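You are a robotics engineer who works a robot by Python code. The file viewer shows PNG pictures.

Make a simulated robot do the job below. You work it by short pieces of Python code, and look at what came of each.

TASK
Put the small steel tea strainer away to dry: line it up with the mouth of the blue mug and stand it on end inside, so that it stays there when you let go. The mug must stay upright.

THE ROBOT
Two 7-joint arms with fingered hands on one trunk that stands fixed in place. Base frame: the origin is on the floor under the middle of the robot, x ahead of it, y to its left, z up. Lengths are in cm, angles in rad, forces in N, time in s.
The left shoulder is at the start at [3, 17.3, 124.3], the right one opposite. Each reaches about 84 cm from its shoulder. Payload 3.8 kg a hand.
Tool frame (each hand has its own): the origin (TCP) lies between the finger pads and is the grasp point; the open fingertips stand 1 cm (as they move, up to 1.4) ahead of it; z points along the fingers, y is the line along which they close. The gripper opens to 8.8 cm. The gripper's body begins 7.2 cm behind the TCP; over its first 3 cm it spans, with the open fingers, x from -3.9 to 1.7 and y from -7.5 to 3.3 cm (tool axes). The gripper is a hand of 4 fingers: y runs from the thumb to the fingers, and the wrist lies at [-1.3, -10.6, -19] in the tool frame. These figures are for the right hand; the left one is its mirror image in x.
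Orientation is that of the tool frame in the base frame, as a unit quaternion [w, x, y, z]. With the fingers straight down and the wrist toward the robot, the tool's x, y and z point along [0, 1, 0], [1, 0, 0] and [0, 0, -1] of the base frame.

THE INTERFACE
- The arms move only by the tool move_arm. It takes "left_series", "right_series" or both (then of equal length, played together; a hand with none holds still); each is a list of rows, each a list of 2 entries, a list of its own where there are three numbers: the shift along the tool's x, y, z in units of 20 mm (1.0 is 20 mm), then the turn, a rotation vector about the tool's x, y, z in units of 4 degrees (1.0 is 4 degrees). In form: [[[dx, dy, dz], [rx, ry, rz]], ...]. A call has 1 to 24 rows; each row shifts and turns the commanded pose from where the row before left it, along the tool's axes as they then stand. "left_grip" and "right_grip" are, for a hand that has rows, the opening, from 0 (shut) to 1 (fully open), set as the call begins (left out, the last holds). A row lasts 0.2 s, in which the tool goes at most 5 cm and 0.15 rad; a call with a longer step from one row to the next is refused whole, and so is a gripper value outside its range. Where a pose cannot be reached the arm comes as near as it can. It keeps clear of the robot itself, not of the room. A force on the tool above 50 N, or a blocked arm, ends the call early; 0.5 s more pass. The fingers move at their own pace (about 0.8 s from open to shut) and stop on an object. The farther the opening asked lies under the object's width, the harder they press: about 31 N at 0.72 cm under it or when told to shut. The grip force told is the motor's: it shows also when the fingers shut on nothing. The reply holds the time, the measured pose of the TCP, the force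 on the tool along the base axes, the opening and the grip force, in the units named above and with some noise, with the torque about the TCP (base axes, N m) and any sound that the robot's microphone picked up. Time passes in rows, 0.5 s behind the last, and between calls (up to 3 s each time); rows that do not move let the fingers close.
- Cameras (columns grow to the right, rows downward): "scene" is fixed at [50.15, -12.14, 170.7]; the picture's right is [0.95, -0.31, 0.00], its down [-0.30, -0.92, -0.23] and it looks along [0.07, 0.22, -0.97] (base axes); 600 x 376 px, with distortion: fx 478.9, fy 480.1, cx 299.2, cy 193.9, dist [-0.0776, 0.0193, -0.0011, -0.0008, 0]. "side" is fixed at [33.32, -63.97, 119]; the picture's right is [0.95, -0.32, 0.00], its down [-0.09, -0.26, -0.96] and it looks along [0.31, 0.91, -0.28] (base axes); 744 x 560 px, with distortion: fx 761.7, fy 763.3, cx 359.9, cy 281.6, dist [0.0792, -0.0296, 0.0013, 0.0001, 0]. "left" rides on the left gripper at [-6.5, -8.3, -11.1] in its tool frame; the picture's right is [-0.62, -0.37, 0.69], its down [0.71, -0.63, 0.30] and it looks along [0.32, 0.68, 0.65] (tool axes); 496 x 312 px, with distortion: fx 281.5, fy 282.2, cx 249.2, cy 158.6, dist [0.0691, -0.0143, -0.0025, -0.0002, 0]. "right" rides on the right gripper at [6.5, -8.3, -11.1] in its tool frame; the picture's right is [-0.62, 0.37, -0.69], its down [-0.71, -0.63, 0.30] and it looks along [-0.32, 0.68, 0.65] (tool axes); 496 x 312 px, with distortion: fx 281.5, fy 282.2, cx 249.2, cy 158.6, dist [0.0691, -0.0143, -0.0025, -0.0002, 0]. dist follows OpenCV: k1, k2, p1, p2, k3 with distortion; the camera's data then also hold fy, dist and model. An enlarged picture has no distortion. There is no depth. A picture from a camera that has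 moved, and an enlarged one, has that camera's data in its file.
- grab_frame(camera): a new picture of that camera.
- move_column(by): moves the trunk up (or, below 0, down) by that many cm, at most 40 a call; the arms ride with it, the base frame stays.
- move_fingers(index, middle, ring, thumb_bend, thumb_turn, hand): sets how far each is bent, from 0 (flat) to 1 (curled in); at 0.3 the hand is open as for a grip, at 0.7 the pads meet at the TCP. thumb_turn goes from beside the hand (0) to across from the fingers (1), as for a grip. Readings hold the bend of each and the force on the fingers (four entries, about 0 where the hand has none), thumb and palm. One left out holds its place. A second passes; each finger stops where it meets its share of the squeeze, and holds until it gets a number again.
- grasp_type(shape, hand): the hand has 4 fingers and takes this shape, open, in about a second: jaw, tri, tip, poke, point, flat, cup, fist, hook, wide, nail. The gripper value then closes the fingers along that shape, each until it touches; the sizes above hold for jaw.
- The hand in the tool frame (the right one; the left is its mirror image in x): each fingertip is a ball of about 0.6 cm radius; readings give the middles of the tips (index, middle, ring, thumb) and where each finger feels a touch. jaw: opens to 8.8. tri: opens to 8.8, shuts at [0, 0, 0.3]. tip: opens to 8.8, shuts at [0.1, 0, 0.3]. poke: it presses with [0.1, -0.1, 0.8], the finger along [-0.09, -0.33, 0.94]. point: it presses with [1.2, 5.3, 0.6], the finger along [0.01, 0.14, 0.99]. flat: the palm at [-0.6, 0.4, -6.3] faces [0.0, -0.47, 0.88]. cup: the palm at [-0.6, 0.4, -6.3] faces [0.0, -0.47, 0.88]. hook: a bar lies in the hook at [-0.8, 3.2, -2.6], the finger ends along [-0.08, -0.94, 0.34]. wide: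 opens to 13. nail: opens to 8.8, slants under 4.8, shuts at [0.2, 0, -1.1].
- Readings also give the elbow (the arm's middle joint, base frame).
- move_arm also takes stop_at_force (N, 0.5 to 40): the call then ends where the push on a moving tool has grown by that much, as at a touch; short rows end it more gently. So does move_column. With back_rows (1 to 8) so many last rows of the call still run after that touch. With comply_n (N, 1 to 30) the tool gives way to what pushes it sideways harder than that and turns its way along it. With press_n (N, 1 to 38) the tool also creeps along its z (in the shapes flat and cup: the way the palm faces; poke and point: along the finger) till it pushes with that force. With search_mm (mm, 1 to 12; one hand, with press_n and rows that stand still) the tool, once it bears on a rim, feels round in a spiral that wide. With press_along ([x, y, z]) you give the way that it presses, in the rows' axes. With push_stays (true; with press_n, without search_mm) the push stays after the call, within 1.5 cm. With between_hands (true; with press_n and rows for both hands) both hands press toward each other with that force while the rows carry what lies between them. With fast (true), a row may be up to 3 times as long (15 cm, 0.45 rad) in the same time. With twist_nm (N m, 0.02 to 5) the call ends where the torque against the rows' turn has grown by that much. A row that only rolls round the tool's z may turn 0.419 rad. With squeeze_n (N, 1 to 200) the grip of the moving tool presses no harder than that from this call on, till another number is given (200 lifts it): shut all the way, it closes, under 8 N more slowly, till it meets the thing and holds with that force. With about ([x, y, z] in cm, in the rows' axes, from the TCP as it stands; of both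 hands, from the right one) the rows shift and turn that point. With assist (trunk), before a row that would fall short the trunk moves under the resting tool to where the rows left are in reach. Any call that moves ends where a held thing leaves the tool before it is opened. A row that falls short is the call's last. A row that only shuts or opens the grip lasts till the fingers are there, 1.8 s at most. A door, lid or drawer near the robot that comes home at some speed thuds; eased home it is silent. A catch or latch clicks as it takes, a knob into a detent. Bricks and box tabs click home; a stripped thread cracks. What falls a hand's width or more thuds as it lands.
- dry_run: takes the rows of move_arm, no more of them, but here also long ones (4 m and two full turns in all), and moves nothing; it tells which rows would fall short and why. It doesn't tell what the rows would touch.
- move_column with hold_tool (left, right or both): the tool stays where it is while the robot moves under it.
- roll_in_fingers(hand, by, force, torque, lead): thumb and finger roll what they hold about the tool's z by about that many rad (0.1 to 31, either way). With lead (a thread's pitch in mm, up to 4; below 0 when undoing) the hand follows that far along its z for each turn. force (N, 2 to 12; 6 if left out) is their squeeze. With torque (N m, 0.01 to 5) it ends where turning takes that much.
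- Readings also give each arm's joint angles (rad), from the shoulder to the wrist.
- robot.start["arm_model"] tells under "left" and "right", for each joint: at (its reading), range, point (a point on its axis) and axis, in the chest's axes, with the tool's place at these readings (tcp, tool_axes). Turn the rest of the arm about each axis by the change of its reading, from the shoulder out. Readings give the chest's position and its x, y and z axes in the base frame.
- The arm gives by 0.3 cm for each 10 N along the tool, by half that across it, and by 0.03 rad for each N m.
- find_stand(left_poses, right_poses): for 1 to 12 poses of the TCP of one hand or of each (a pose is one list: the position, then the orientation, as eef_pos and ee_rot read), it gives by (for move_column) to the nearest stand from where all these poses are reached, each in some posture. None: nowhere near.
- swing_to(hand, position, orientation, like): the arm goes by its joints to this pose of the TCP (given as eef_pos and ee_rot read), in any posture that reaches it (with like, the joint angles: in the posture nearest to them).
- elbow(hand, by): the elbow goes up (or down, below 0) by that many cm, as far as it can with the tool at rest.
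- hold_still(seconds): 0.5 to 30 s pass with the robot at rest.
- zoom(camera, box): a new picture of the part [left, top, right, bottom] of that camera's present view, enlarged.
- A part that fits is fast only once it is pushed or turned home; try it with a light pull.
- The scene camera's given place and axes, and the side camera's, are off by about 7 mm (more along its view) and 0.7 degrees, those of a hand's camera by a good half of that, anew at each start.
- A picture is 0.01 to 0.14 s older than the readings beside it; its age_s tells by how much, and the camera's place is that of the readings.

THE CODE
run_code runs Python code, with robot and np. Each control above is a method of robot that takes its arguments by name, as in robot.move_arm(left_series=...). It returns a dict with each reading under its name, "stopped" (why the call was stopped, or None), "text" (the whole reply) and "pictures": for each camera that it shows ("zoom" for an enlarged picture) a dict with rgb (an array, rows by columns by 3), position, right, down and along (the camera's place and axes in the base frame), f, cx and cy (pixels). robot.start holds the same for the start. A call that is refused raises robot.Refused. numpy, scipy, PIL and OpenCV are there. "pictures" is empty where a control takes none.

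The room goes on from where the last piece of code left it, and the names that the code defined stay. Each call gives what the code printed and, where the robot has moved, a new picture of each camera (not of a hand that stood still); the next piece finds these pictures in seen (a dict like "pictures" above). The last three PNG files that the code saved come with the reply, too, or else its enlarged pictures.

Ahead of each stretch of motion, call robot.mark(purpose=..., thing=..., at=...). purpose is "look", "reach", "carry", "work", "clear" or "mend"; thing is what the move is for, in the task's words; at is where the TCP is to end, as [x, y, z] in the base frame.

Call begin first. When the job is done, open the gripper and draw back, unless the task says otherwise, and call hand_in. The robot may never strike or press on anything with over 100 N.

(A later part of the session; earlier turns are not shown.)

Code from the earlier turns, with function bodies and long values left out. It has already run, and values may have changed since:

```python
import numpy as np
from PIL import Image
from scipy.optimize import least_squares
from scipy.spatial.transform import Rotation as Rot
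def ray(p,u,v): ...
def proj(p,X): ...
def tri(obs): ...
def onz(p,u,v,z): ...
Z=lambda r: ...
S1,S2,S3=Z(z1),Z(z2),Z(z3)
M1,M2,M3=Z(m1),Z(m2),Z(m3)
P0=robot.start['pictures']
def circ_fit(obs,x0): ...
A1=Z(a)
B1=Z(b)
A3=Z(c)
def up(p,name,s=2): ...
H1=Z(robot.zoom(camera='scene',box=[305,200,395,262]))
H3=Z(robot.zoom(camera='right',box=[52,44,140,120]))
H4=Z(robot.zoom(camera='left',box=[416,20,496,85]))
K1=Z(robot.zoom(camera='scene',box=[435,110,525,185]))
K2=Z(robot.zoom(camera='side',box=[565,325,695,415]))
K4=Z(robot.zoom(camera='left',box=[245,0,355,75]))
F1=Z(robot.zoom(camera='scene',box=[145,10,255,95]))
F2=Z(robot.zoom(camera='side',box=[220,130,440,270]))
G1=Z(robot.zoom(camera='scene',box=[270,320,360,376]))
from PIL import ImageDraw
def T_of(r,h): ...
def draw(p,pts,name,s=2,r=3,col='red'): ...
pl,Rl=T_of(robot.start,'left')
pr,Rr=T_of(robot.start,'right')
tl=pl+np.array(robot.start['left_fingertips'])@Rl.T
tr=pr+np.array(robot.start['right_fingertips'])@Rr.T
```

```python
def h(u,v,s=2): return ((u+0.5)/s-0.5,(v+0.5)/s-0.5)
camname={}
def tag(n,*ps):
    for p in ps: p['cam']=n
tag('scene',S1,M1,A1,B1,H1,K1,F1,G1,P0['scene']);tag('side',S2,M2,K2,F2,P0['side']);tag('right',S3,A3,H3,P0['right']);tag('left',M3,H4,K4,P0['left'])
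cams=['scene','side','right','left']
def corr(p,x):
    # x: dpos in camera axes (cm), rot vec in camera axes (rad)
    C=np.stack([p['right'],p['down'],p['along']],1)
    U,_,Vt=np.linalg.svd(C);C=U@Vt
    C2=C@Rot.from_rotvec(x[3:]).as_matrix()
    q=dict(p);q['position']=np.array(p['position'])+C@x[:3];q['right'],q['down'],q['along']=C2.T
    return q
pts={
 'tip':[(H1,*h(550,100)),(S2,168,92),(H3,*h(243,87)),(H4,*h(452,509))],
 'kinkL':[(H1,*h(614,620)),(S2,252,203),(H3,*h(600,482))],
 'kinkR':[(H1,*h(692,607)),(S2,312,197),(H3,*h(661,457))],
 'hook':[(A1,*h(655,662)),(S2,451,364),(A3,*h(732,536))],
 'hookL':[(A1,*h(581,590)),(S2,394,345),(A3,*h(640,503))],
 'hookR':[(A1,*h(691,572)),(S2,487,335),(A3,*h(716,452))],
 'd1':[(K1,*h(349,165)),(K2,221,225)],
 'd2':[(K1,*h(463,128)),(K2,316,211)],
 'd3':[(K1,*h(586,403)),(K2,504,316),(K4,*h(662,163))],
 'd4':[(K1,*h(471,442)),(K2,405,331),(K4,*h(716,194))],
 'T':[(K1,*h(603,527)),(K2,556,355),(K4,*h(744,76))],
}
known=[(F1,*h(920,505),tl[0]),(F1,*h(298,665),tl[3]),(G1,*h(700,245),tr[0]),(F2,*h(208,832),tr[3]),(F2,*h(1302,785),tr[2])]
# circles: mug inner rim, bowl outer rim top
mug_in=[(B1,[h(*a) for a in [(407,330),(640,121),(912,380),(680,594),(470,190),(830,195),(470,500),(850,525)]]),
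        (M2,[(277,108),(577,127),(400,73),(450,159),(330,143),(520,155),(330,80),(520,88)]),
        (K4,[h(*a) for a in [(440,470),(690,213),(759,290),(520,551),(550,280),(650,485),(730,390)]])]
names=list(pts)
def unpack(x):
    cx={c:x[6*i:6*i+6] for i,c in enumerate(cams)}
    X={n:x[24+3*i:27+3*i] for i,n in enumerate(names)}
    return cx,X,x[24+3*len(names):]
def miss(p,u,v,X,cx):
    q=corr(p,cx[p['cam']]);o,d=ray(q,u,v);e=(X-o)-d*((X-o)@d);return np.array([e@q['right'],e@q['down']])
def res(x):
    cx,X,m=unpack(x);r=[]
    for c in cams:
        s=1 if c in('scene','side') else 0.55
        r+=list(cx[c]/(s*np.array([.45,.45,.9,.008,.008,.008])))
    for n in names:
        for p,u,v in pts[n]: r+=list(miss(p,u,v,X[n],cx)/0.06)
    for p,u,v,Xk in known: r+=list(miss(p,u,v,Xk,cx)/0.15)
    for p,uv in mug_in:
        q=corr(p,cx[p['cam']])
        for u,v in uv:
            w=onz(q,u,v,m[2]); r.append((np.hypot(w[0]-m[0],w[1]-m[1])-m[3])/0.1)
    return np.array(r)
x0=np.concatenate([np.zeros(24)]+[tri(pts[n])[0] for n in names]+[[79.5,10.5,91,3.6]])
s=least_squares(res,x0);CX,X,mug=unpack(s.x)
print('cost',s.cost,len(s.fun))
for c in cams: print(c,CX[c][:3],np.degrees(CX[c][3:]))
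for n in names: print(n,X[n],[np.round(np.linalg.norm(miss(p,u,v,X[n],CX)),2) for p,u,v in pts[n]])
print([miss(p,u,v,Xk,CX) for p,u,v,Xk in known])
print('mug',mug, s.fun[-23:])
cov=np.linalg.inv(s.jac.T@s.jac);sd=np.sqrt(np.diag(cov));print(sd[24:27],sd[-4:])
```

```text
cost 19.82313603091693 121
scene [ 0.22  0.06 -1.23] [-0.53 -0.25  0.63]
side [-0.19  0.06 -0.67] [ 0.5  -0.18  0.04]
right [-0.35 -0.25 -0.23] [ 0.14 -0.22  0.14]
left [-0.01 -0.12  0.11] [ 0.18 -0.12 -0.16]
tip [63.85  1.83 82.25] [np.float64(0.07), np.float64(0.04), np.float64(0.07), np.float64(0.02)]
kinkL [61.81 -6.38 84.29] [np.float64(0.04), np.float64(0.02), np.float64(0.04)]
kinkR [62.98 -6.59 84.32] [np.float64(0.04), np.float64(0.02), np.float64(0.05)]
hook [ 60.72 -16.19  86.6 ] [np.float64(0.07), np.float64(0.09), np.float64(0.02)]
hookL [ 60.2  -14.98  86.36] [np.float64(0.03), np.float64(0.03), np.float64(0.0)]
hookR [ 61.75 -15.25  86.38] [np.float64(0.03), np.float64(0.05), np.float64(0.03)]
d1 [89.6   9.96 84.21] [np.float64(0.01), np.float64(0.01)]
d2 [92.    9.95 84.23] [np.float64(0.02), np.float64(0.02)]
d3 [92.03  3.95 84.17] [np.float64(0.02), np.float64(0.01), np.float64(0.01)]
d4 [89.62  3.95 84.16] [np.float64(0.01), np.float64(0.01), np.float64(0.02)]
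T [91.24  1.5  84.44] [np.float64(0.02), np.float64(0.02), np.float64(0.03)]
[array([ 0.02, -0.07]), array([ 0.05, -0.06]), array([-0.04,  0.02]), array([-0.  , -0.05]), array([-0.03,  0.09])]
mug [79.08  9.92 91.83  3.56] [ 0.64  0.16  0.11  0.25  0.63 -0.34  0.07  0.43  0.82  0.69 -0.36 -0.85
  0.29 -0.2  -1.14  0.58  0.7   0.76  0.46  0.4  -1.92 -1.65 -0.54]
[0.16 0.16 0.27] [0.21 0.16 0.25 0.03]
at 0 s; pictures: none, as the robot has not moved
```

```python
C=lambda p:corr(p,CX[p['cam']])
ax=X['hook']-X['tip'];print(np.linalg.norm(ax));ax/=np.linalg.norm(ax)   # tip -> bowl
w=np.cross([0,0,1.],ax);w/=np.linalg.norm(w); n=np.cross(ax,w)
print(ax,w,n,np.degrees(np.arcsin(ax[2])))
def onplane(p,u,v,P,n):
    o,d=ray(p,u,v);return o+d*((P-o)@n)/(d@n)
ring=[(A1,[h(*a) for a in [(336,350),(583,97),(836,350),(600,584),(405,170),(765,165),(765,520),(410,515)]]),
      (S2,[(165,272),(584,281),(374,213),(374,332),(250,228),(500,228),(250,317),(500,322)]),
      (A3,[h(*a) for a in [(238,260),(440,88),(749,360),(570,507),(300,125),(650,175),(380,452),(700,457)]])]
def rr(x):
    c=X['tip']+ax*x[0]+w*x[1]+n*x[2];r=[]
    for p,uv in ring:
        for u,v in uv: r.append(np.linalg.norm(onplane(C(p),u,v,c,n)-c)-x[3])
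    return r
f=least_squares(rr,[14,0,0,3.6]);print(f.x,f.fun)
bowlC=X['tip']+ax*f.x[0]+w*f.x[1]+n*f.x[2];Rb=f.x[3];print(bowlC)
# mug floor
for z in (82.3,82.6,83,83.5):
    q=np.array([onz(C(B1),*h(*a),z) for a in [(418,378),(480,356),(560,353),(640,382),(700,435),(735,490),(749,560)]])
    g=least_squares(lambda x:np.hypot(q[:,0]-x[0],q[:,1]-x[1])-x[2],[79,10,3]).x;print(z,g)
t=np.linspace(0,2*np.pi,48,endpoint=False)
def circ(c,r,u=np.array([1.,0,0]),v=np.array([0,1.,0])): return np.array(c)+r*(np.outer(np.cos(t),u)+np.outer(np.sin(t),v))
mp=np.vstack([circ([mug[0],mug[1],mug[2]],3.56),circ([mug[0],mug[1],mug[2]-0.2],3.98),circ([mug[0],mug[1],82.05],3.7),circ([mug[0],mug[1],82.7],3.5)])
draw(C(M2),mp,'o1.png',2,2);draw(C(M1),mp,'o2.png',2,2)
bp=np.vstack([circ(bowlC-n*d,r,ax,w) for d,r in ((0,Rb),(0.55,Rb),(1.5,3.15),(2.5,2.9),(3.2,2.2))])
draw(C(S2),bp,'o3.png',2,2)
```

```text
18.80227080985693
[-0.17 -0.96  0.23] [ 0.99 -0.17  0.  ] [0.04 0.23 0.97] 13.390606793079067
[14.12  0.08  0.2   3.56] [ 0.05  0.01 -0.02  0.03 -0.03  0.13  0.02  0.14  0.05  0.05  0.08 -0.03
 -0.15 -0.03 -0.11  0.02  0.01  0.01 -0.02  0.01  0.05 -0.17 -0.09 -0.  ]
[ 61.58 -11.67  85.72]
82.3 [79.37 10.15  3.4 ]
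82.6 [79.27 10.07  3.39]
83 [79.14  9.97  3.38]
83.5 [78.98  9.84  3.36]
at 0 s; pictures: o1.png, o2.png, o3.png
```

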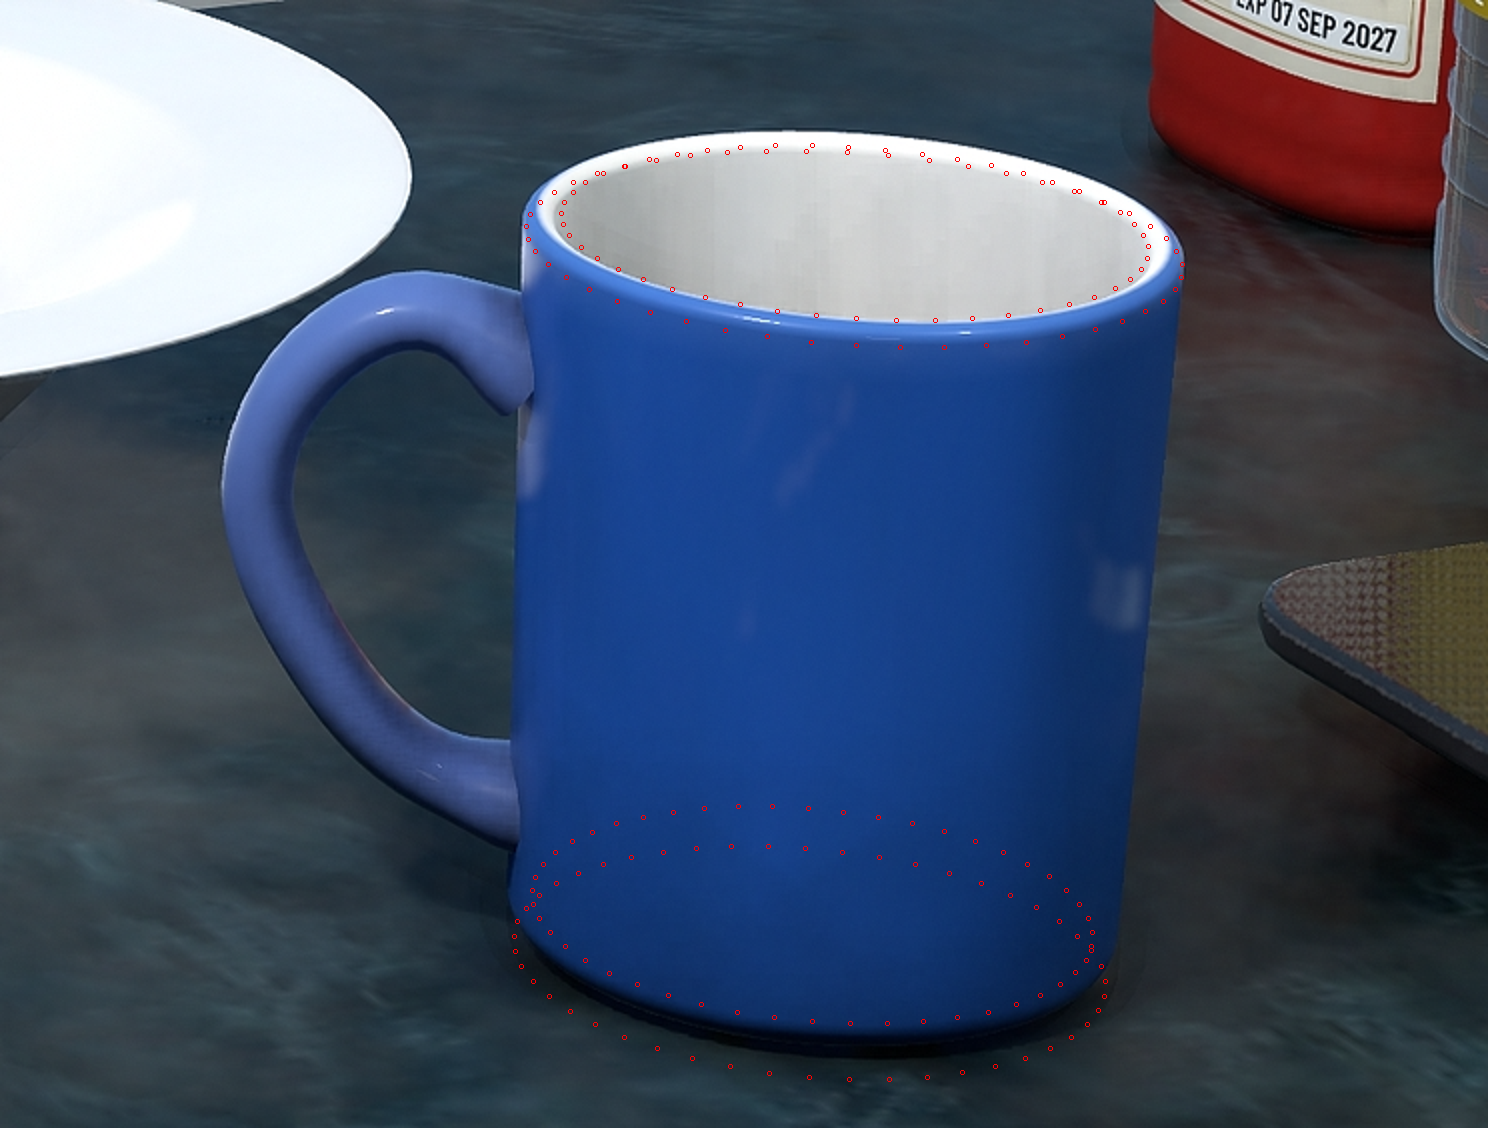

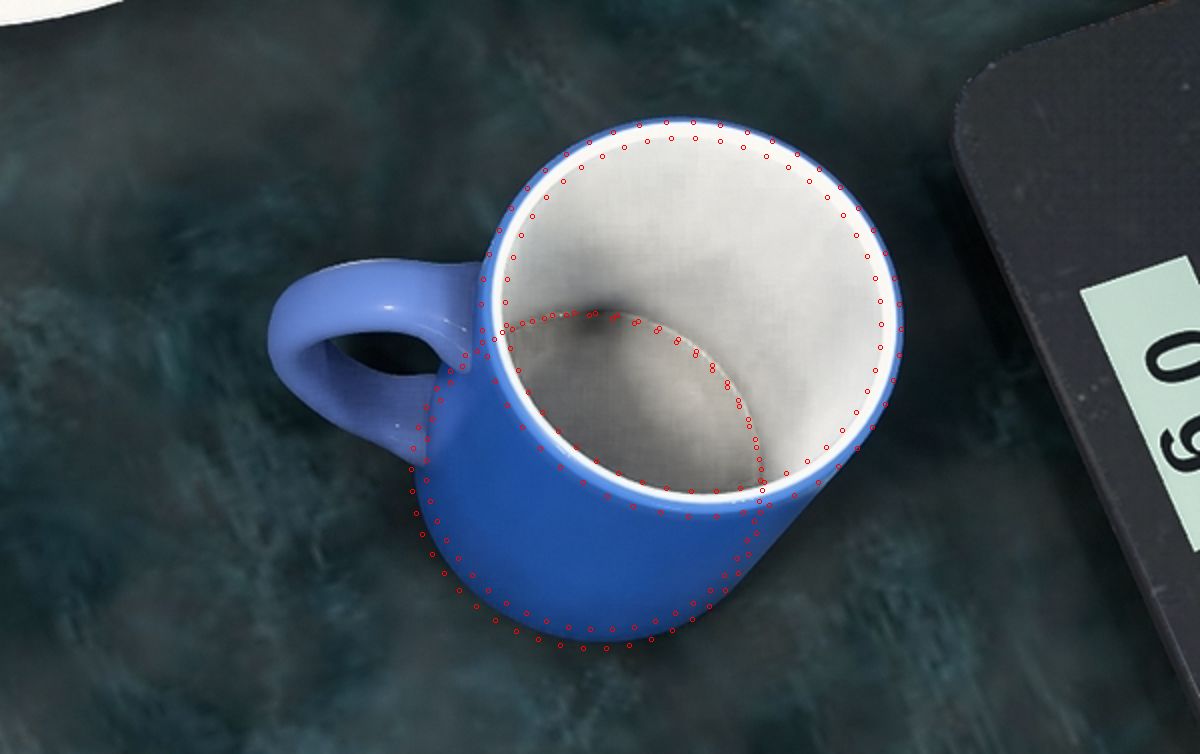

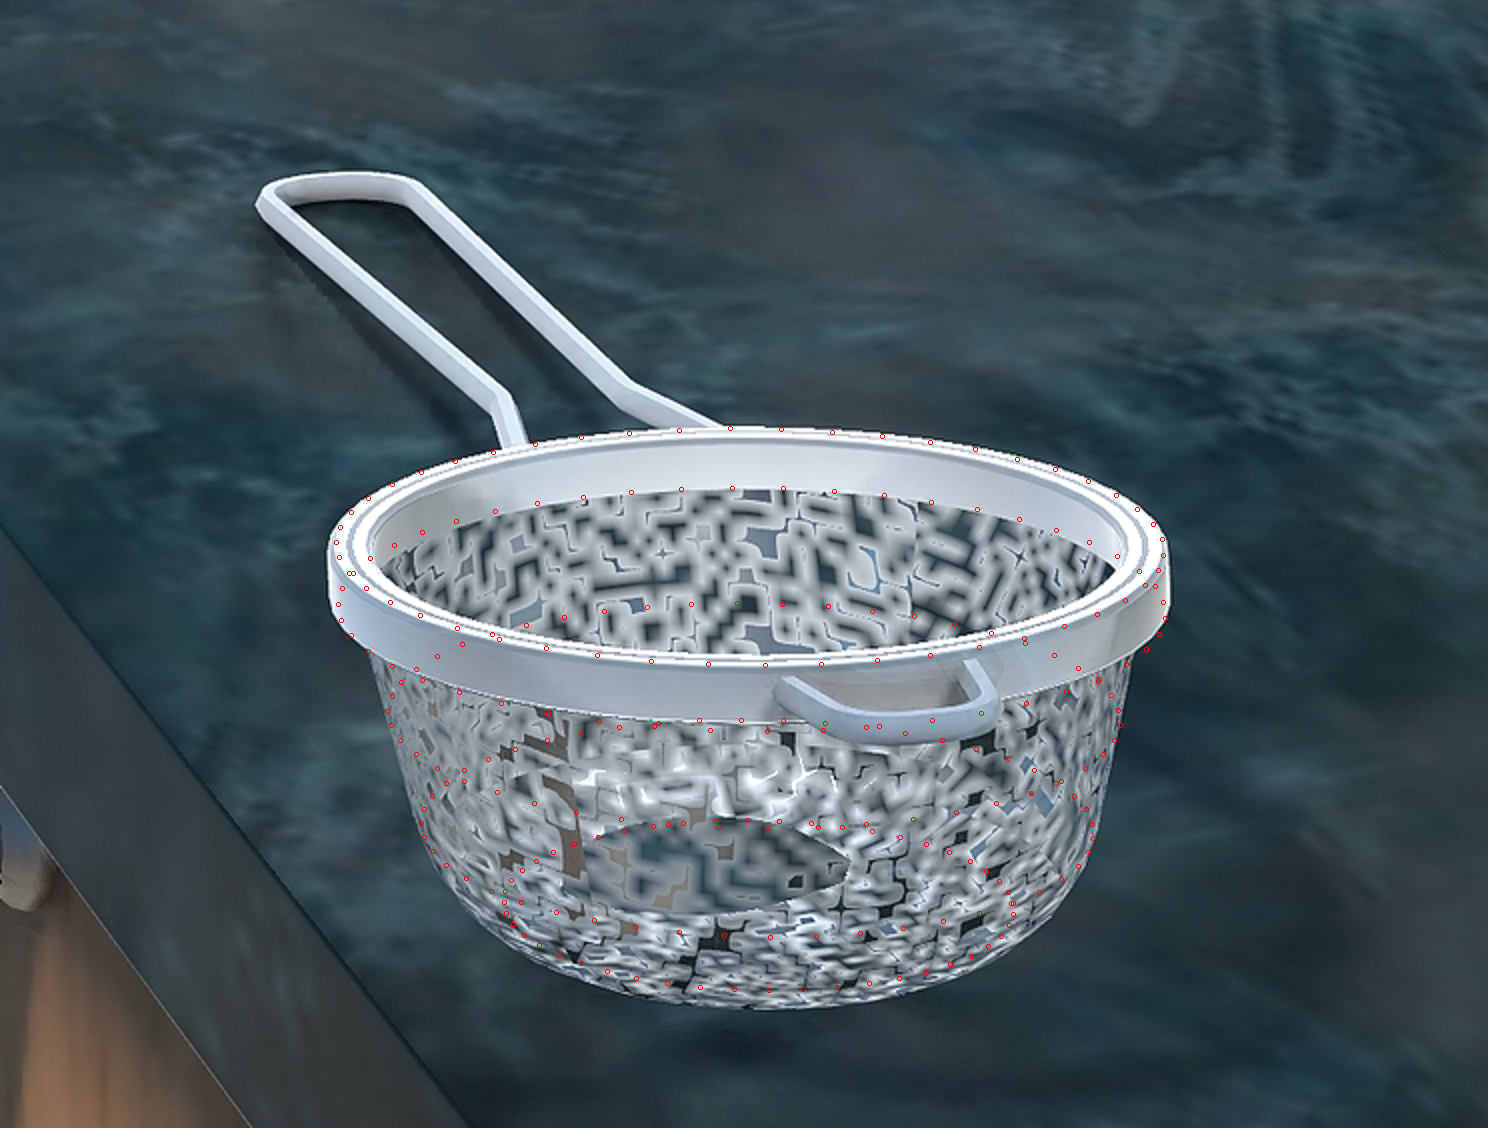

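```python
def unit(v): v=np.array(v,float);return v/np.linalg.norm(v)
def quat(R): q=Rot.from_matrix(R).as_quat();return [q[3],q[0],q[1],q[2]]
def rv(v): return Rot.from_rotvec(v).as_matrix()
def rows_of(p0,R0,poses):
    rows=[]
    for p,R in poses:
        rows.append([list(map(float,R0.T@(p-p0)/2.0)),list(map(float,np.degrees(Rot.from_matrix(R0.T@R).as_rotvec())/4))]);p0,R0=p,R
    return rows
def stats(rows): return [(round(2*np.linalg.norm(a),1),round(np.radians(4*np.linalg.norm(b)),3)) for a,b in rows]
def slerp(Ra,Rb_,s): return Ra@rv(s*Rot.from_matrix(Ra.T@Rb_).as_rotvec())
def bez(Ps,s):
    Ps=[np.array(p,float) for p in Ps]
    while len(Ps)>1: Ps=[a+(b-a)*s for a,b in zip(Ps,Ps[1:])]
    return Ps[0]
# strainer frame: origin at ring-top centre, columns: w (across), ax (tip->bowl), n (open side)
Rs0=np.stack([ax,w,n],1);print(np.linalg.det(Rs0))
phi=np.radians(17)
ty=rv(-phi*n)@w;tz=-n;Rg=np.stack([np.cross(ty,tz),ty,tz],1)
pg=bowlC-0.7*n-0.1*Rg[:,0]
print(pg,Rg)
Rts=Rg.T@Rs0; cts=Rg.T@(bowlC-pg); tipS=np.array([-14.27,0,-0.2])
mugC=np.array([mug[0],mug[1],83.1])
def tool_for(tip,psi,tilt,Rts=None,cts=None):
    Rts=globals()['Rts'] if Rts is None else Rts; cts=globals()['cts'] if cts is None else cts
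    d=np.array([np.cos(np.radians(psi)),np.sin(np.radians(psi)),0]);th=np.radians(tilt);up_=np.array([0,0,1.])
    a=np.cos(th)*up_+np.sin(th)*d; nn=-np.cos(th)*d+np.sin(th)*up_
    Rs=np.stack([a,np.cross(nn,a),nn],1);c=tip-Rs@tipS
    R=Rs@Rts.T;return c-R@cts,R
sh=np.array([3,17.3,124.3]);wr=np.array([1.3,-10.6,-19])
for psi in (-70,-60,-50,-40,-30):
    d=np.array([np.cos(np.radians(psi)),np.sin(np.radians(psi)),0])
    p,R=tool_for(mugC-3.1*d,psi,28);W=p+R@wr
    p2,R2=tool_for(mugC+[0,0,12],psi,8);W2=p2+R2@wr
    fs=robot.find_stand(left_poses=[list(p)+quat(R)])
    print(psi,p,W,[round(np.linalg.norm(W-sh+[0,0,k]),1) for k in (0,10,15,20)],'pre',p2,round(np.linalg.norm(W2-sh),1),fs['text'])
print(robot.dry_run(left_series=rows_of(pl,Rl,[(pg+6*n,Rg),(pg,Rg)]))['text'])
```

```text
1.0
[ 61.51 -11.91  85.06] [[ 0.45  0.89 -0.04]
 [ 0.87 -0.44 -0.23]
 [-0.22  0.07 -0.97]]
-70 [80.45  6.07 95.55] [ 64.85  20.42 100.64] [np.float64(66.3), np.float64(63.4), np.float64(62.5), np.float64(62.0)] pre [ 79.91   7.57 109.26] 63.6 by: None
-60 [81.1   6.37 95.55] [ 63.24  17.79 100.64] [np.float64(64.7), np.float64(61.8), np.float64(60.9), np.float64(60.4)] pre [ 80.3    7.75 109.26] 61.5 by: None
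-50 [81.69  6.78 95.55] [ 62.12  14.92 100.64] [np.float64(63.7), np.float64(60.7), np.float64(59.8), np.float64(59.3)] pre [ 80.66   7.99 109.26] 60.1 by: None
-40 [82.19  7.28 95.55] [ 61.51  11.89 100.64] [np.float64(63.3), np.float64(60.3), np.float64(59.4), np.float64(58.9)] pre [ 80.98   8.3  109.26] 59.4 by: -20.0
-30 [82.61  7.86 95.55] [ 61.43   8.81 100.64] [np.float64(63.6), np.float64(60.6), np.float64(59.7), np.float64(59.2)] pre [ 81.23   8.65 109.26] 59.4 by: -20.0
every row is in reach
left fingertips at the last pose, as now bent (base frame): [[65.6, -14.5, 85.3], [66.3, -13.4, 84.9], [66.9, -12.1, 84.8], [57.0, -9.7, 84.6]]
at 0 s; pictures: scene, side
```

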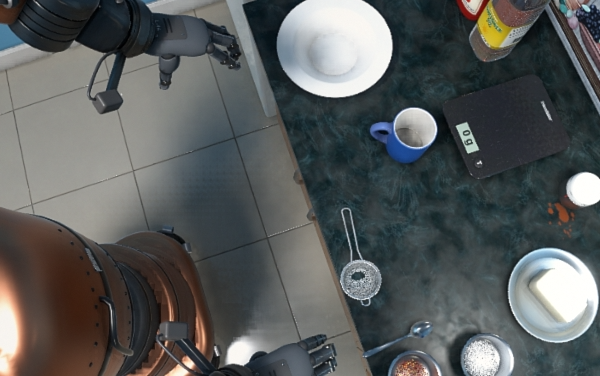

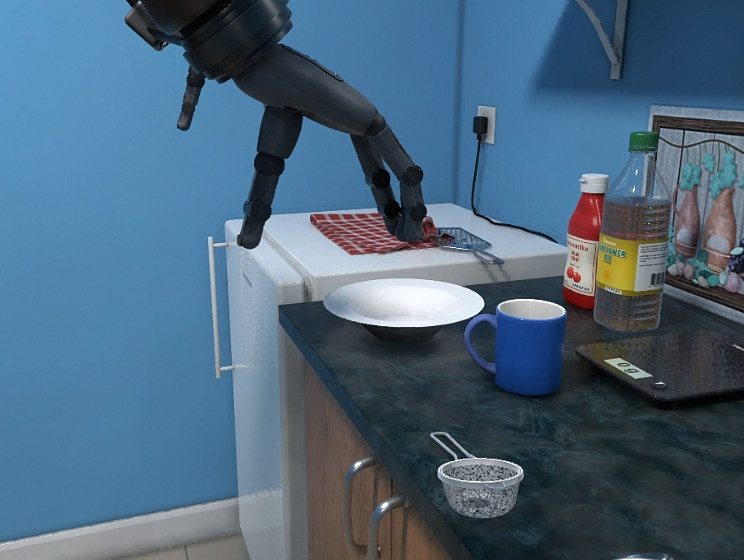

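```python
am=robot.start['arm_model']['left']
q0=np.array(am['at']);JP=np.array(am['point']);JA=np.array(am['axis']);JA/=np.linalg.norm(JA,axis=1)[:,None];lim=np.array(am['range'])
chest=np.array(robot.start['chest position'])
def fk(q,dz=0):
    R=np.eye(3);tt=np.zeros(3);P=[]
    for i in range(7):
        P.append(R@JP[i]+tt)
        Ri=rv(JA[i]*(q[i]-q0[i]));tt=R@(JP[i]-Ri@JP[i])+tt;R=R@Ri
    o=chest+[0,0,dz]
    return R@np.array(am['tcp'])+tt+o,R@np.array(am['tool_axes']).T,np.array(P)+o
print(fk(q0)[:2])
for e in (0.035,0.2,0.4,0.6,0.8,1.0):
    q=q0.copy();q[3]=e;P=fk(q)[2];print(e,np.linalg.norm(P[5]-P[1]))
def ik(p,R,qs,dz=0):
    def r(q):
        a,b,_=fk(q,dz);return np.concatenate([a-p,20*Rot.from_matrix(R.T@b).as_rotvec(),0.05*(q-qs)])
    s=least_squares(r,np.clip(qs,lim[:,0]+1e-3,lim[:,1]-1e-3),bounds=(lim[:,0],lim[:,1]));return s.x,np.linalg.norm(s.fun[:6])
qg,e=ik(pg,Rg,q0);print(qg,e,fk(qg)[2][3])
for psi in (-60,-50,-40,-30):
    d=np.array([np.cos(np.radians(psi)),np.sin(np.radians(psi)),0])
    p2,R2=tool_for(mugC+[0,0,12],psi,8);qa,ea=ik(p2,R2,qg);print(psi,'pre',qa,round(ea,2))
    p,R=tool_for(mugC-3.1*d,psi,28)
    for dz in (-11,-15,-20):
        qb,eb=ik(p,R,qa,dz);print('   ',dz,qb,round(eb,2))
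```

```text
(array([ 46.79,  20.58, 113.07]), array([[ 0.,  1.,  0.],
       [ 1., -0., -0.],
       [-0.,  0., -1.]]))
0.035 62.11710037364307
0.2 62.401218886740466
0.4 62.17744421517229
0.6 61.33340075584257
0.8 59.8775635404439
1.0 57.824556298521145
[-0.28  1.59 -0.14  0.97 -1.65 -0.14  1.52] 0.0006212220726915796 [ 33.94   8.08 123.11]
-60 pre [ 0.2   1.56  0.27  0.55 -1.21 -0.62  1.68] 0.0
    -11 [ 0.1   1.51  0.08  0.53 -1.41 -0.36  1.88] 0.0
    -15 [ 0.09  1.39  0.11  0.65 -1.39 -0.33  1.84] 0.0
    -20 [ 0.05  1.28  0.08  0.72 -1.45 -0.3   1.95] 0.0
-50 pre [ 0.17  1.48  0.22  0.76 -0.68 -0.66  1.22] 0.0
    -11 [ 0.06  1.44  0.08  0.7  -0.58 -0.32  1.11] 0.0
    -15 [ 0.03  1.34  0.04  0.79 -0.53 -0.3   1.11] 0.0
    -20 [-0.01  1.23  0.02  0.85 -0.52 -0.25  1.14] 0.0
-40 pre [ 0.08  1.46  0.12  0.84 -0.25 -0.76  0.97] 0.0
    -11 [-0.04  1.44 -0.08  0.76  0.07 -0.39  0.71] 0.0
    -15 [-0.09  1.34 -0.14  0.84  0.11 -0.37  0.73] 0.0
    -20 [-0.16  1.24 -0.22  0.89  0.15 -0.31  0.77] 0.0
-30 pre [ 0.05  1.49  0.18  0.84  0.02 -0.84  0.71] 0.0
    -11 [-0.03  1.47  0.1   0.72  0.48 -0.52  0.21] 0.0
    -15 [-0.06  1.37  0.07  0.8   0.55 -0.51  0.17] 0.0
    -20 [-0.09  1.27  0.05  0.86  0.67 -0.48  0.08] 0.0
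at 0 s; pictures: none, as the robot has not moved
```

```python
def ease(N,a=0.25,b=0.35):
    # trapezoid-like speed profile -> N path parameters
    u=(np.arange(2000)+.5)/2000;v=np.minimum(1,np.minimum(u/a if a else 1,(1-u)/b if b else 1));v=np.sin(v*np.pi/2)
    c=np.cumsum(v);c/=c[-1];return c[(np.arange(1,N+1)*2000//N)-1]
def curve(Ps,ss):
    u=np.linspace(0,1,400);Q=np.array([bez(Ps,k) for k in u]);L=np.r_[0,np.cumsum(np.linalg.norm(np.diff(Q,axis=0),axis=1))]
    return [bez(Ps,np.interp(s_*L[-1],L,u)) for s_ in ss]
pre=pg+4*n
ss=ease(13)
ps=curve([pl,[53,7,106],pre+9*n,pre],ss)
poses=[(p,slerp(Rl,Rg,min(1,s_/0.9))) for p,s_ in zip(ps,ss)]
rows=rows_of(pl,Rl,poses);print(stats(rows))
d=robot.dry_run(left_series=rows);print(d['text'])
if 'every row is in reach' in d['text']:
    robot.mark(purpose='reach',thing='small steel tea strainer',at=[float(v) for v in pg])
    r=robot.move_arm(left_series=rows,left_grip=1.0);print(r['text'])
    cmd=(pre.copy(),Rg.copy());print(pre,quat(Rg))
```

```text
[(np.float64(1.0), np.float64(0.013)), (np.float64(2.8), np.float64(0.037)), (np.float64(4.0), np.float64(0.053)), (np.float64(4.3), np.float64(0.057)), (np.float64(4.3), np.float64(0.057)), (np.float64(4.3), np.float64(0.057)), (np.float64(4.2), np.float64(0.057)), (np.float64(4.3), np.float64(0.057)), (np.float64(4.3), np.float64(0.057)), (np.float64(4.0), np.float64(0.053)), (np.float64(3.2), np.float64(0.023)), (np.float64(2.1), np.float64(0.0)), (np.float64(0.7), np.float64(0.0))]
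every row is in reach
left fingertips at the last pose, as now bent (base frame): [[65.8, -13.6, 89.1], [66.5, -12.5, 88.7], [67.1, -11.2, 88.7], [57.1, -8.8, 88.5]]
t: 3.1
left_eef_pos: [61.68, -10.99, 88.94]
left_ee_rot: [0.086, 0.846, 0.521, -0.076]
left_ft_force: [-0.4, 0.0, 0.0]
left_torque: [-0.02, 0.02, 0.03]
left_finger_gap: 8.78
left_gripper_force: 0.1
left_shape: jaw
left_bend: [0.3, 0.3, 0.3, 0.3, 0.97]
left_finger forces: [0.0, 0.0, 0.1, 0.0, 0.0, 0.0]
left_fingertips: [[-0.46, 4.93, 0.18], [0.88, 5.01, 0.29], [2.27, 5.06, 0.01], [0.0, -4.99, 0.08]]
left_joint angles: [-0.199, 1.466, 0.03, 1.096, -2.11, -0.042, 1.824]
left_elbow: [34.76, 11.31, 126.24]
right_eef_pos: [46.39, -17.92, 108.84]
right_ee_rot: [0.0, 0.707, 0.707, 0.0]
right_ft_force: [-0.2, 0.3, -0.3]
right_torque: [0.0, -0.01, 0.02]
right_finger_gap: 8.79
right_gripper_force: 0.1
right_shape: jaw
right_bend: [0.3, 0.3, 0.3, 0.3, 0.97]
right_finger forces: [0.0, 0.0, 0.0, 0.0, 0.0, 0.0]
right_fingertips: [[0.54, 4.93, 0.29], [-0.93, 4.99, 0.27], [-2.34, 4.96, 0.02], [0.02, -5.0, 0.11]]
right_joint angles: [-0.068, 0.391, -0.094, 2.258, -2.208, 0.297, 2.021]
right_elbow: [18.83, -26.44, 151.04]
left joints allow a turn about the tool's z of: [0.698, -0.349]
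trunk travel left (down, up): [-25.0, 34.0]
chest position: [-0.09, -0.02, 124.29]
chest axes: [[1.0, 0.0, -0.0003], [0.0, 1.0, 0.0], [0.0003, 0.0, 1.0]]
[ 61.67 -11.    88.95] [np.float64(0.08742936671932726), np.float64(0.846090891198071), np.float64(0.5201318419903592), np.float64(-0.07713090570210772)]
at 3 s; pictures: scene, left, side
```

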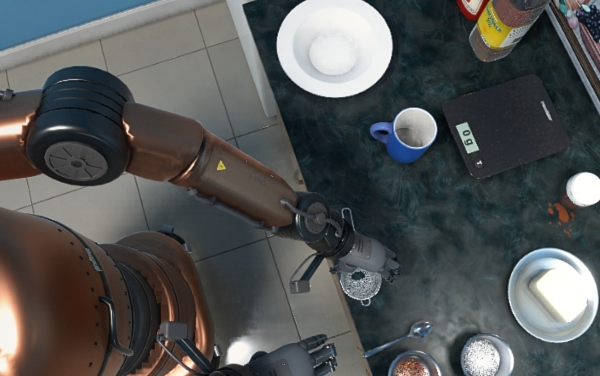

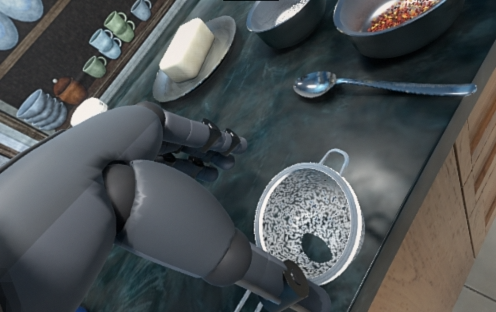

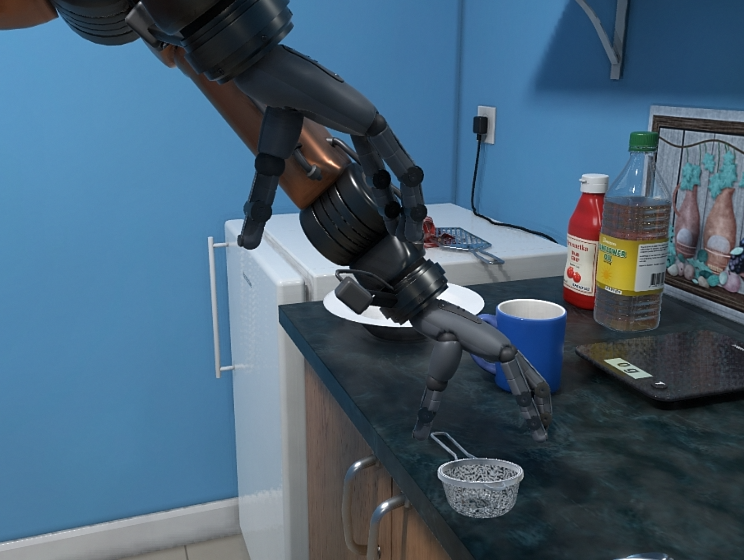

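```python
def tips(r):
    p,R=T_of(r,'left');return p+np.array(r['left_fingertips'])@R.T
def smodel(c,Rs):
    a_,w_,n_=Rs.T
    P=[circ(c,3.6,a_,w_),circ(c-0.55*n_,3.6,a_,w_)[::2]]
    loc=[[-14.12,-.08,-.2],[4.68,-.08,-.2]]+[[-13.4+k*(7.8/8),-.08+sg*(0.8-0.2*k/8),-.2] for k in range(9) for sg in(-1,1)]
    return np.vstack(P+[c+np.array(loc)@Rs.T])
V2=Z(robot.zoom(camera='side',box=[400,400,565,525]));tag('side',V2)
V4=Z(robot.zoom(camera='left',box=[200,130,400,312]));tag('left',V4)
draw(C(V2),np.vstack([tips(r),smodel(bowlC,Rs0)]),'o1.png',2,3)
draw(C(V4),np.vstack([tips(r),smodel(bowlC,Rs0)]),'o2.png',3,3)
```

```text
at 3 s; pictures: o1.png, o2.png
```

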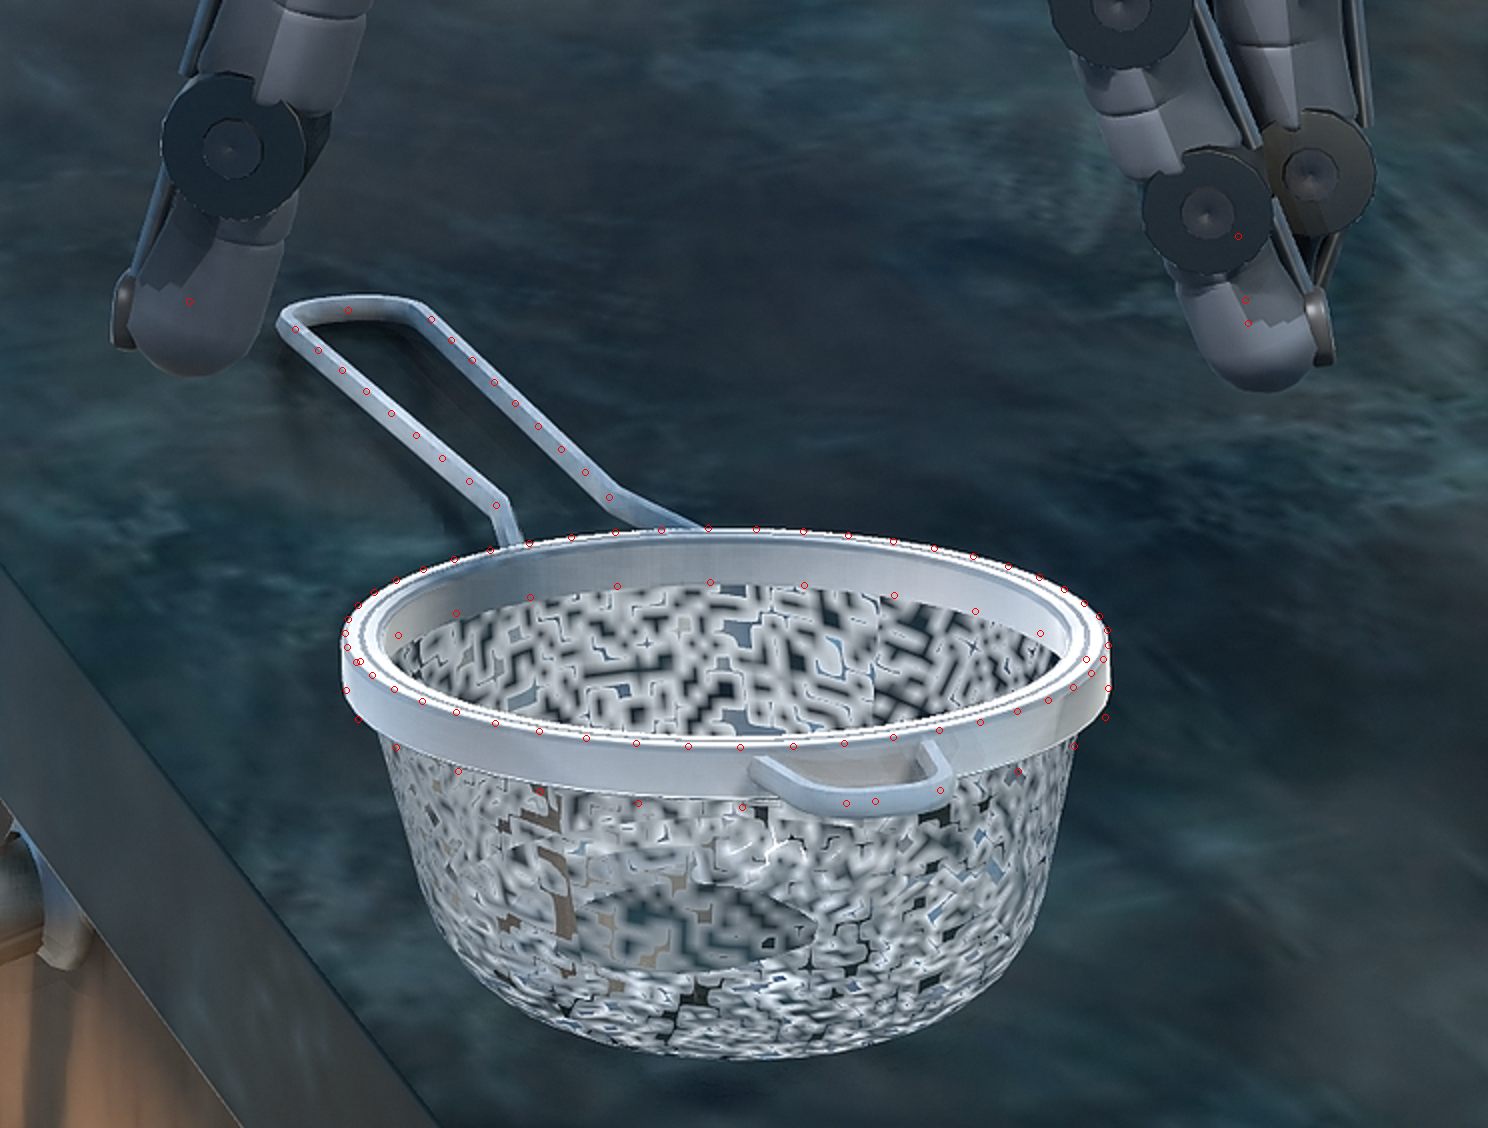

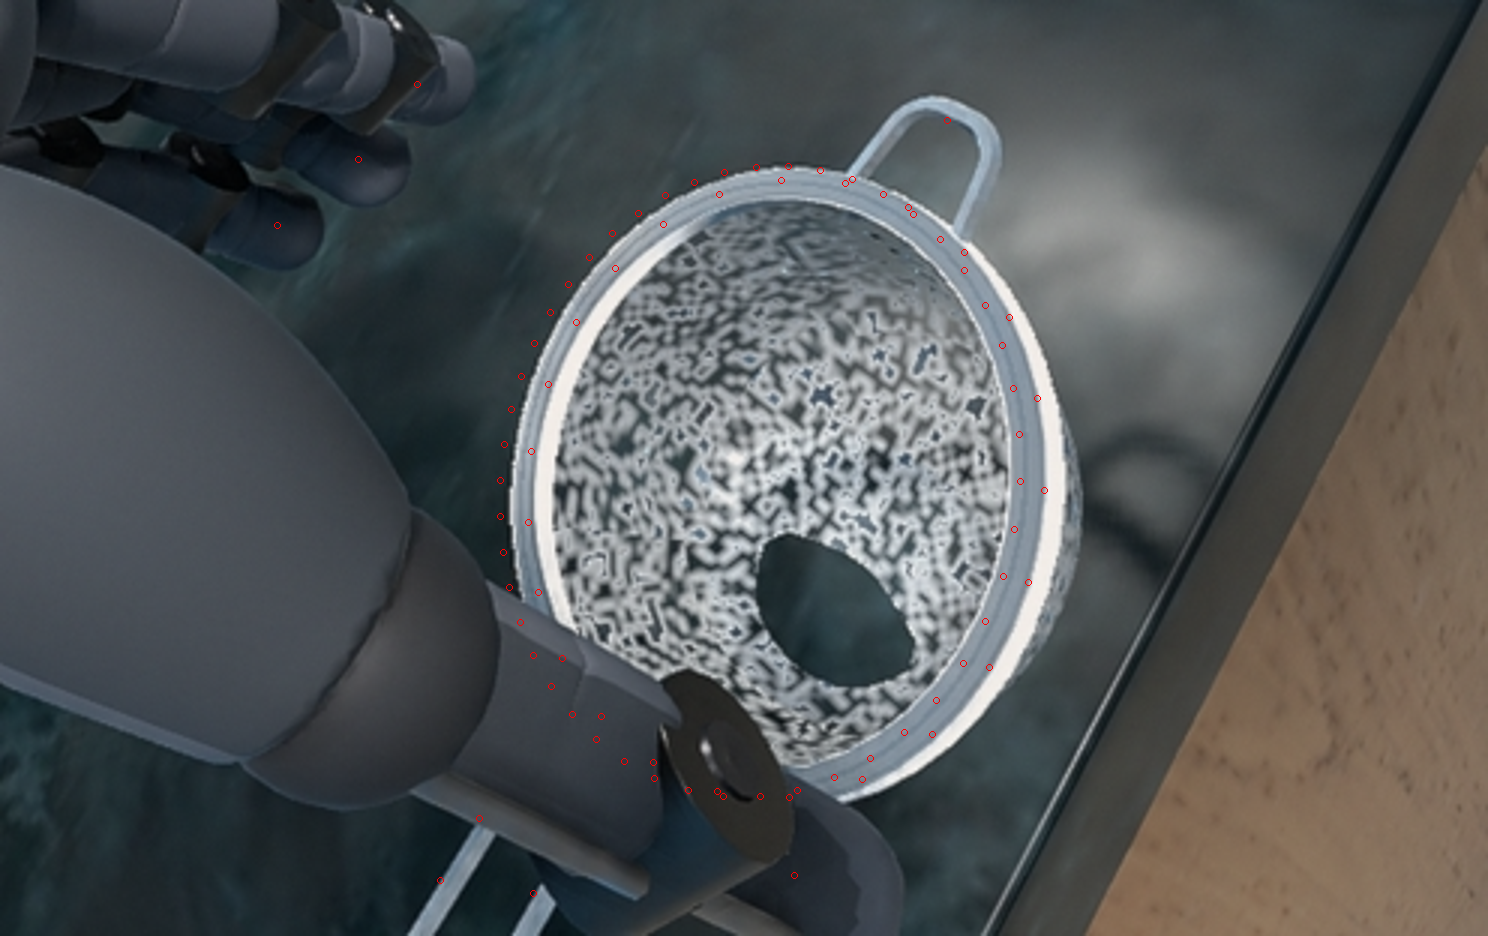

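```python
poses=[(pre+(pg-pre)*s_,Rg) for s_ in (0.2,0.5,0.8,1.0)]
r=robot.move_arm(left_series=rows_of(pre,Rg,poses));print(r['left_eef_pos'],r['left_ft_force'],r['left_finger forces'],r['stopped'])
if r['stopped'] is None and max(r['left_finger forces'])<0.8:
    r=robot.move_arm(left_series=[[[0,0,0],[0,0,0]]],left_grip=0.0,squeeze_n=10)
print(r['text'])
```

```text
[61.45, -11.89, 84.98] [-0.3, 0.0, -0.2] [0.1, 0.0, 0.2, 0.1, 0.0, 0.0] None
t: 5.8
left_eef_pos: [61.43, -11.9, 84.97]
left_ee_rot: [0.086, 0.846, 0.521, -0.076]
left_ft_force: [0.3, -0.9, -0.6]
left_mean force: [-0.11, -0.04, -0.08]
left_torque: [0.01, 0.0, 0.01]
left_finger_gap: 5.78
left_gripper_force: 9.7
left_shape: jaw
left_bend: [0.43, 0.44, 0.47, 0.44, 0.99]
left_finger forces: [2.3, 1.3, 0.4, 0.0, 4.0, 0.0]
left_fingertips: [[-0.41, 3.56, 0.29], [0.85, 3.48, 0.25], [2.35, 3.14, 0.01], [0.01, -3.62, 0.21]]
left_touch: [[-0.39, 3.2, -0.09], [0.79, 3.1, 0.13], [1.85, 2.77, -0.16], [0.1, -3.17, -0.04]]
left_joint angles: [-0.185, 1.588, 0.042, 0.977, -2.096, -0.038, 1.789]
left_elbow: [34.75, 9.79, 122.62]
right_eef_pos: [46.39, -17.93, 108.84]
right_ee_rot: [0.0, 0.707, 0.707, 0.0]
right_ft_force: [0.2, 0.2, 0.2]
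right_mean force: [-0.23, 0.15, -0.07]
right_torque: [-0.02, -0.03, -0.01]
right_finger_gap: 8.79
right_gripper_force: 0.0
right_shape: jaw
right_bend: [0.3, 0.3, 0.3, 0.3, 0.97]
right_finger forces: [0.0, 0.0, 0.0, 0.0, 0.0, 0.1]
right_fingertips: [[0.54, 4.93, 0.29], [-0.93, 4.99, 0.27], [-2.34, 4.96, 0.02], [0.02, -5.0, 0.11]]
right_joint angles: [-0.068, 0.391, -0.094, 2.258, -2.208, 0.297, 2.021]
right_elbow: [18.83, -26.44, 151.04]
left joints allow a turn about the tool's z of: [0.524, -1.222]
trunk travel left (down, up): [-25.1, 33.9]
chest position: [-0.09, -0.03, 124.29]
chest axes: [[1.0, 0.0, -0.0003], [0.0, 1.0, 0.0001], [0.0003, -0.0001, 1.0]]
at 6 s; pictures: scene, left, side
```

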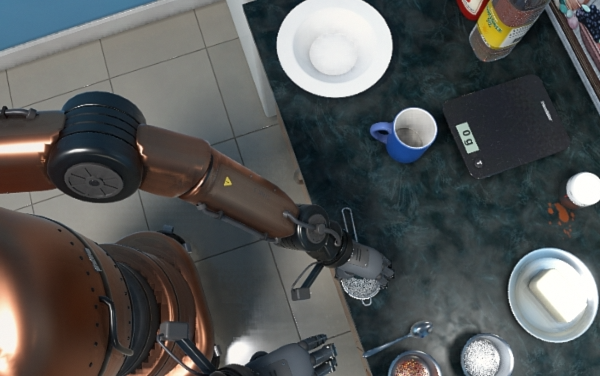

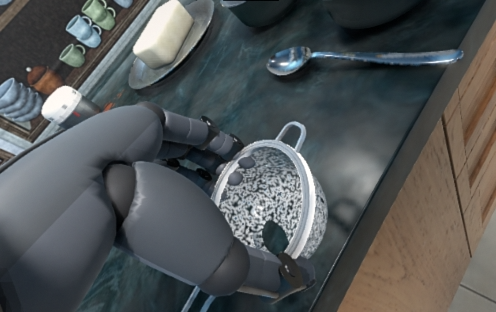

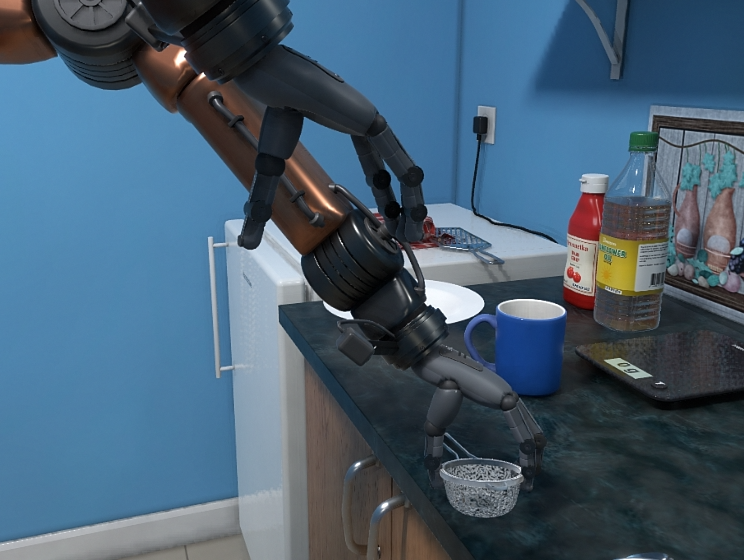

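```python
psi=-45
dl=np.array([np.cos(np.radians(psi)),np.sin(np.radians(psi)),0])
tipT=cts+Rts@tipS
tip0=pg+Rg@tipT
tip1=np.array([mugC[0],mugC[1],96.0])-1.2*dl
p1,R1=tool_for(tip1,psi,12)
print(tip0,tip1,p1,np.linalg.norm(Rot.from_matrix(Rg.T@R1).as_rotvec()))
ss=ease(18,0.3,0.35)
tp=[bez([tip0,tip0+[0,0,11],tip1+[-7,-4,3.5],tip1],s_) for s_ in ss]
poses=[]
for q,s_ in zip(tp,ss):
    k=np.clip((s_-0.06)/0.94,0,1);R=slerp(Rg,R1,k);poses.append((q-R@tipT,R))
rows=rows_of(pg,Rg,poses)
camT=np.array([-6.5,-8.3,-11.1])
for (p,R),q,st in zip(poses,tp,stats(rows)):
    print(p,q,'mugdist',round(np.hypot(*(q-mugC)[:2]),1),'cam',p+R@camT,float(st[0]),float(st[1]))
print(robot.dry_run(left_series=rows)['text'])
V2=Z(robot.zoom(camera='side',box=[400,400,565,525]));tag('side',V2)
draw(C(V2),np.vstack([tips(r),smodel(bowlC,Rs0)]),'o1.png',2,3)
```

```text
[63.95  1.97 82.22] [78.23 10.77 96.  ] [ 80.67   8.29 109.95] 1.4446563770270584
[ 61.51 -11.91  85.4 ] [63.95  1.97 82.56] mugdist 17.1 cam [ 51.63 -11.33  97.08] 0.3 0.0
[ 61.55 -11.89  86.39] [63.98  1.99 83.55] mugdist 17.1 cam [ 51.66 -11.31  98.06] 1.0 0.0
[ 62.01 -11.76  88.34] [64.12  2.08 85.04] mugdist 16.9 cam [ 51.98 -11.04  99.88] 2.0 0.045
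[ 62.99 -11.38  91.11] [64.42  2.27 86.85] mugdist 16.5 cam [ 52.65 -10.4  102.36] 3.0 0.095
[ 64.23 -10.72  94.1 ] [64.93  2.61 88.75] mugdist 15.9 cam [ 53.53  -9.48 104.98] 3.3 0.107
[65.64 -9.77 97.01] [65.64  3.06 90.55] mugdist 15.1 cam [ 54.56  -8.34 107.48] 3.4 0.112
[67.14 -8.59 99.7 ] [66.5   3.62 92.15] mugdist 14.1 cam [ 55.68  -7.01 109.73] 3.3 0.112
[ 68.71  -7.19 102.14] [67.51  4.27 93.54] mugdist 12.9 cam [ 56.88  -5.54 111.71] 3.2 0.112
[ 70.33  -5.58 104.31] [68.66  4.99 94.72] mugdist 11.5 cam [ 58.14  -3.91 113.41] 3.2 0.113
[ 71.97  -3.81 106.17] [69.9   5.77 95.66] mugdist 10.1 cam [ 59.42  -2.19 114.79] 3.0 0.112
[ 73.6   -1.9  107.71] [71.24  6.6  96.35] mugdist 8.5 cam [ 60.72  -0.39 115.84] 2.9 0.112
[ 75.21   0.14 108.89] [72.65  7.46 96.79] mugdist 6.9 cam [ 62.02   1.46 116.55] 2.9 0.112
[ 76.74   2.22 109.7 ] [74.08  8.33 96.97] mugdist 5.3 cam [ 63.28   3.31 116.9 ] 2.7 0.109
[ 78.1    4.19 110.12] [75.43  9.14 96.89] mugdist 3.7 cam [ 64.41   5.02 116.91] 2.4 0.1
[ 79.21   5.89 110.22] [76.59  9.82 96.64] mugdist 2.5 cam [ 65.34   6.46 116.68] 2.0 0.085
[ 80.01   7.19 110.13] [77.48 10.34 96.34] mugdist 1.7 cam [ 66.03   7.55 116.35] 1.5 0.065
[ 80.51   8.01 110.01] [78.04 10.66 96.09] mugdist 1.3 cam [ 66.45   8.23 116.07] 1.0 0.041
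[ 80.67   8.29 109.95] [78.23 10.77 96.  ] mugdist 1.2 cam [ 66.59   8.46 115.96] 0.3 0.014
every row is in reach
left fingertips at the last pose, as now bent (base frame): [[83.4, 10.2, 111.3], [83.4, 10.6, 110.0], [83.1, 11.1, 108.6], [78.2, 5.9, 108.8]]
at 6 s; pictures: scene, side, o1.png
```

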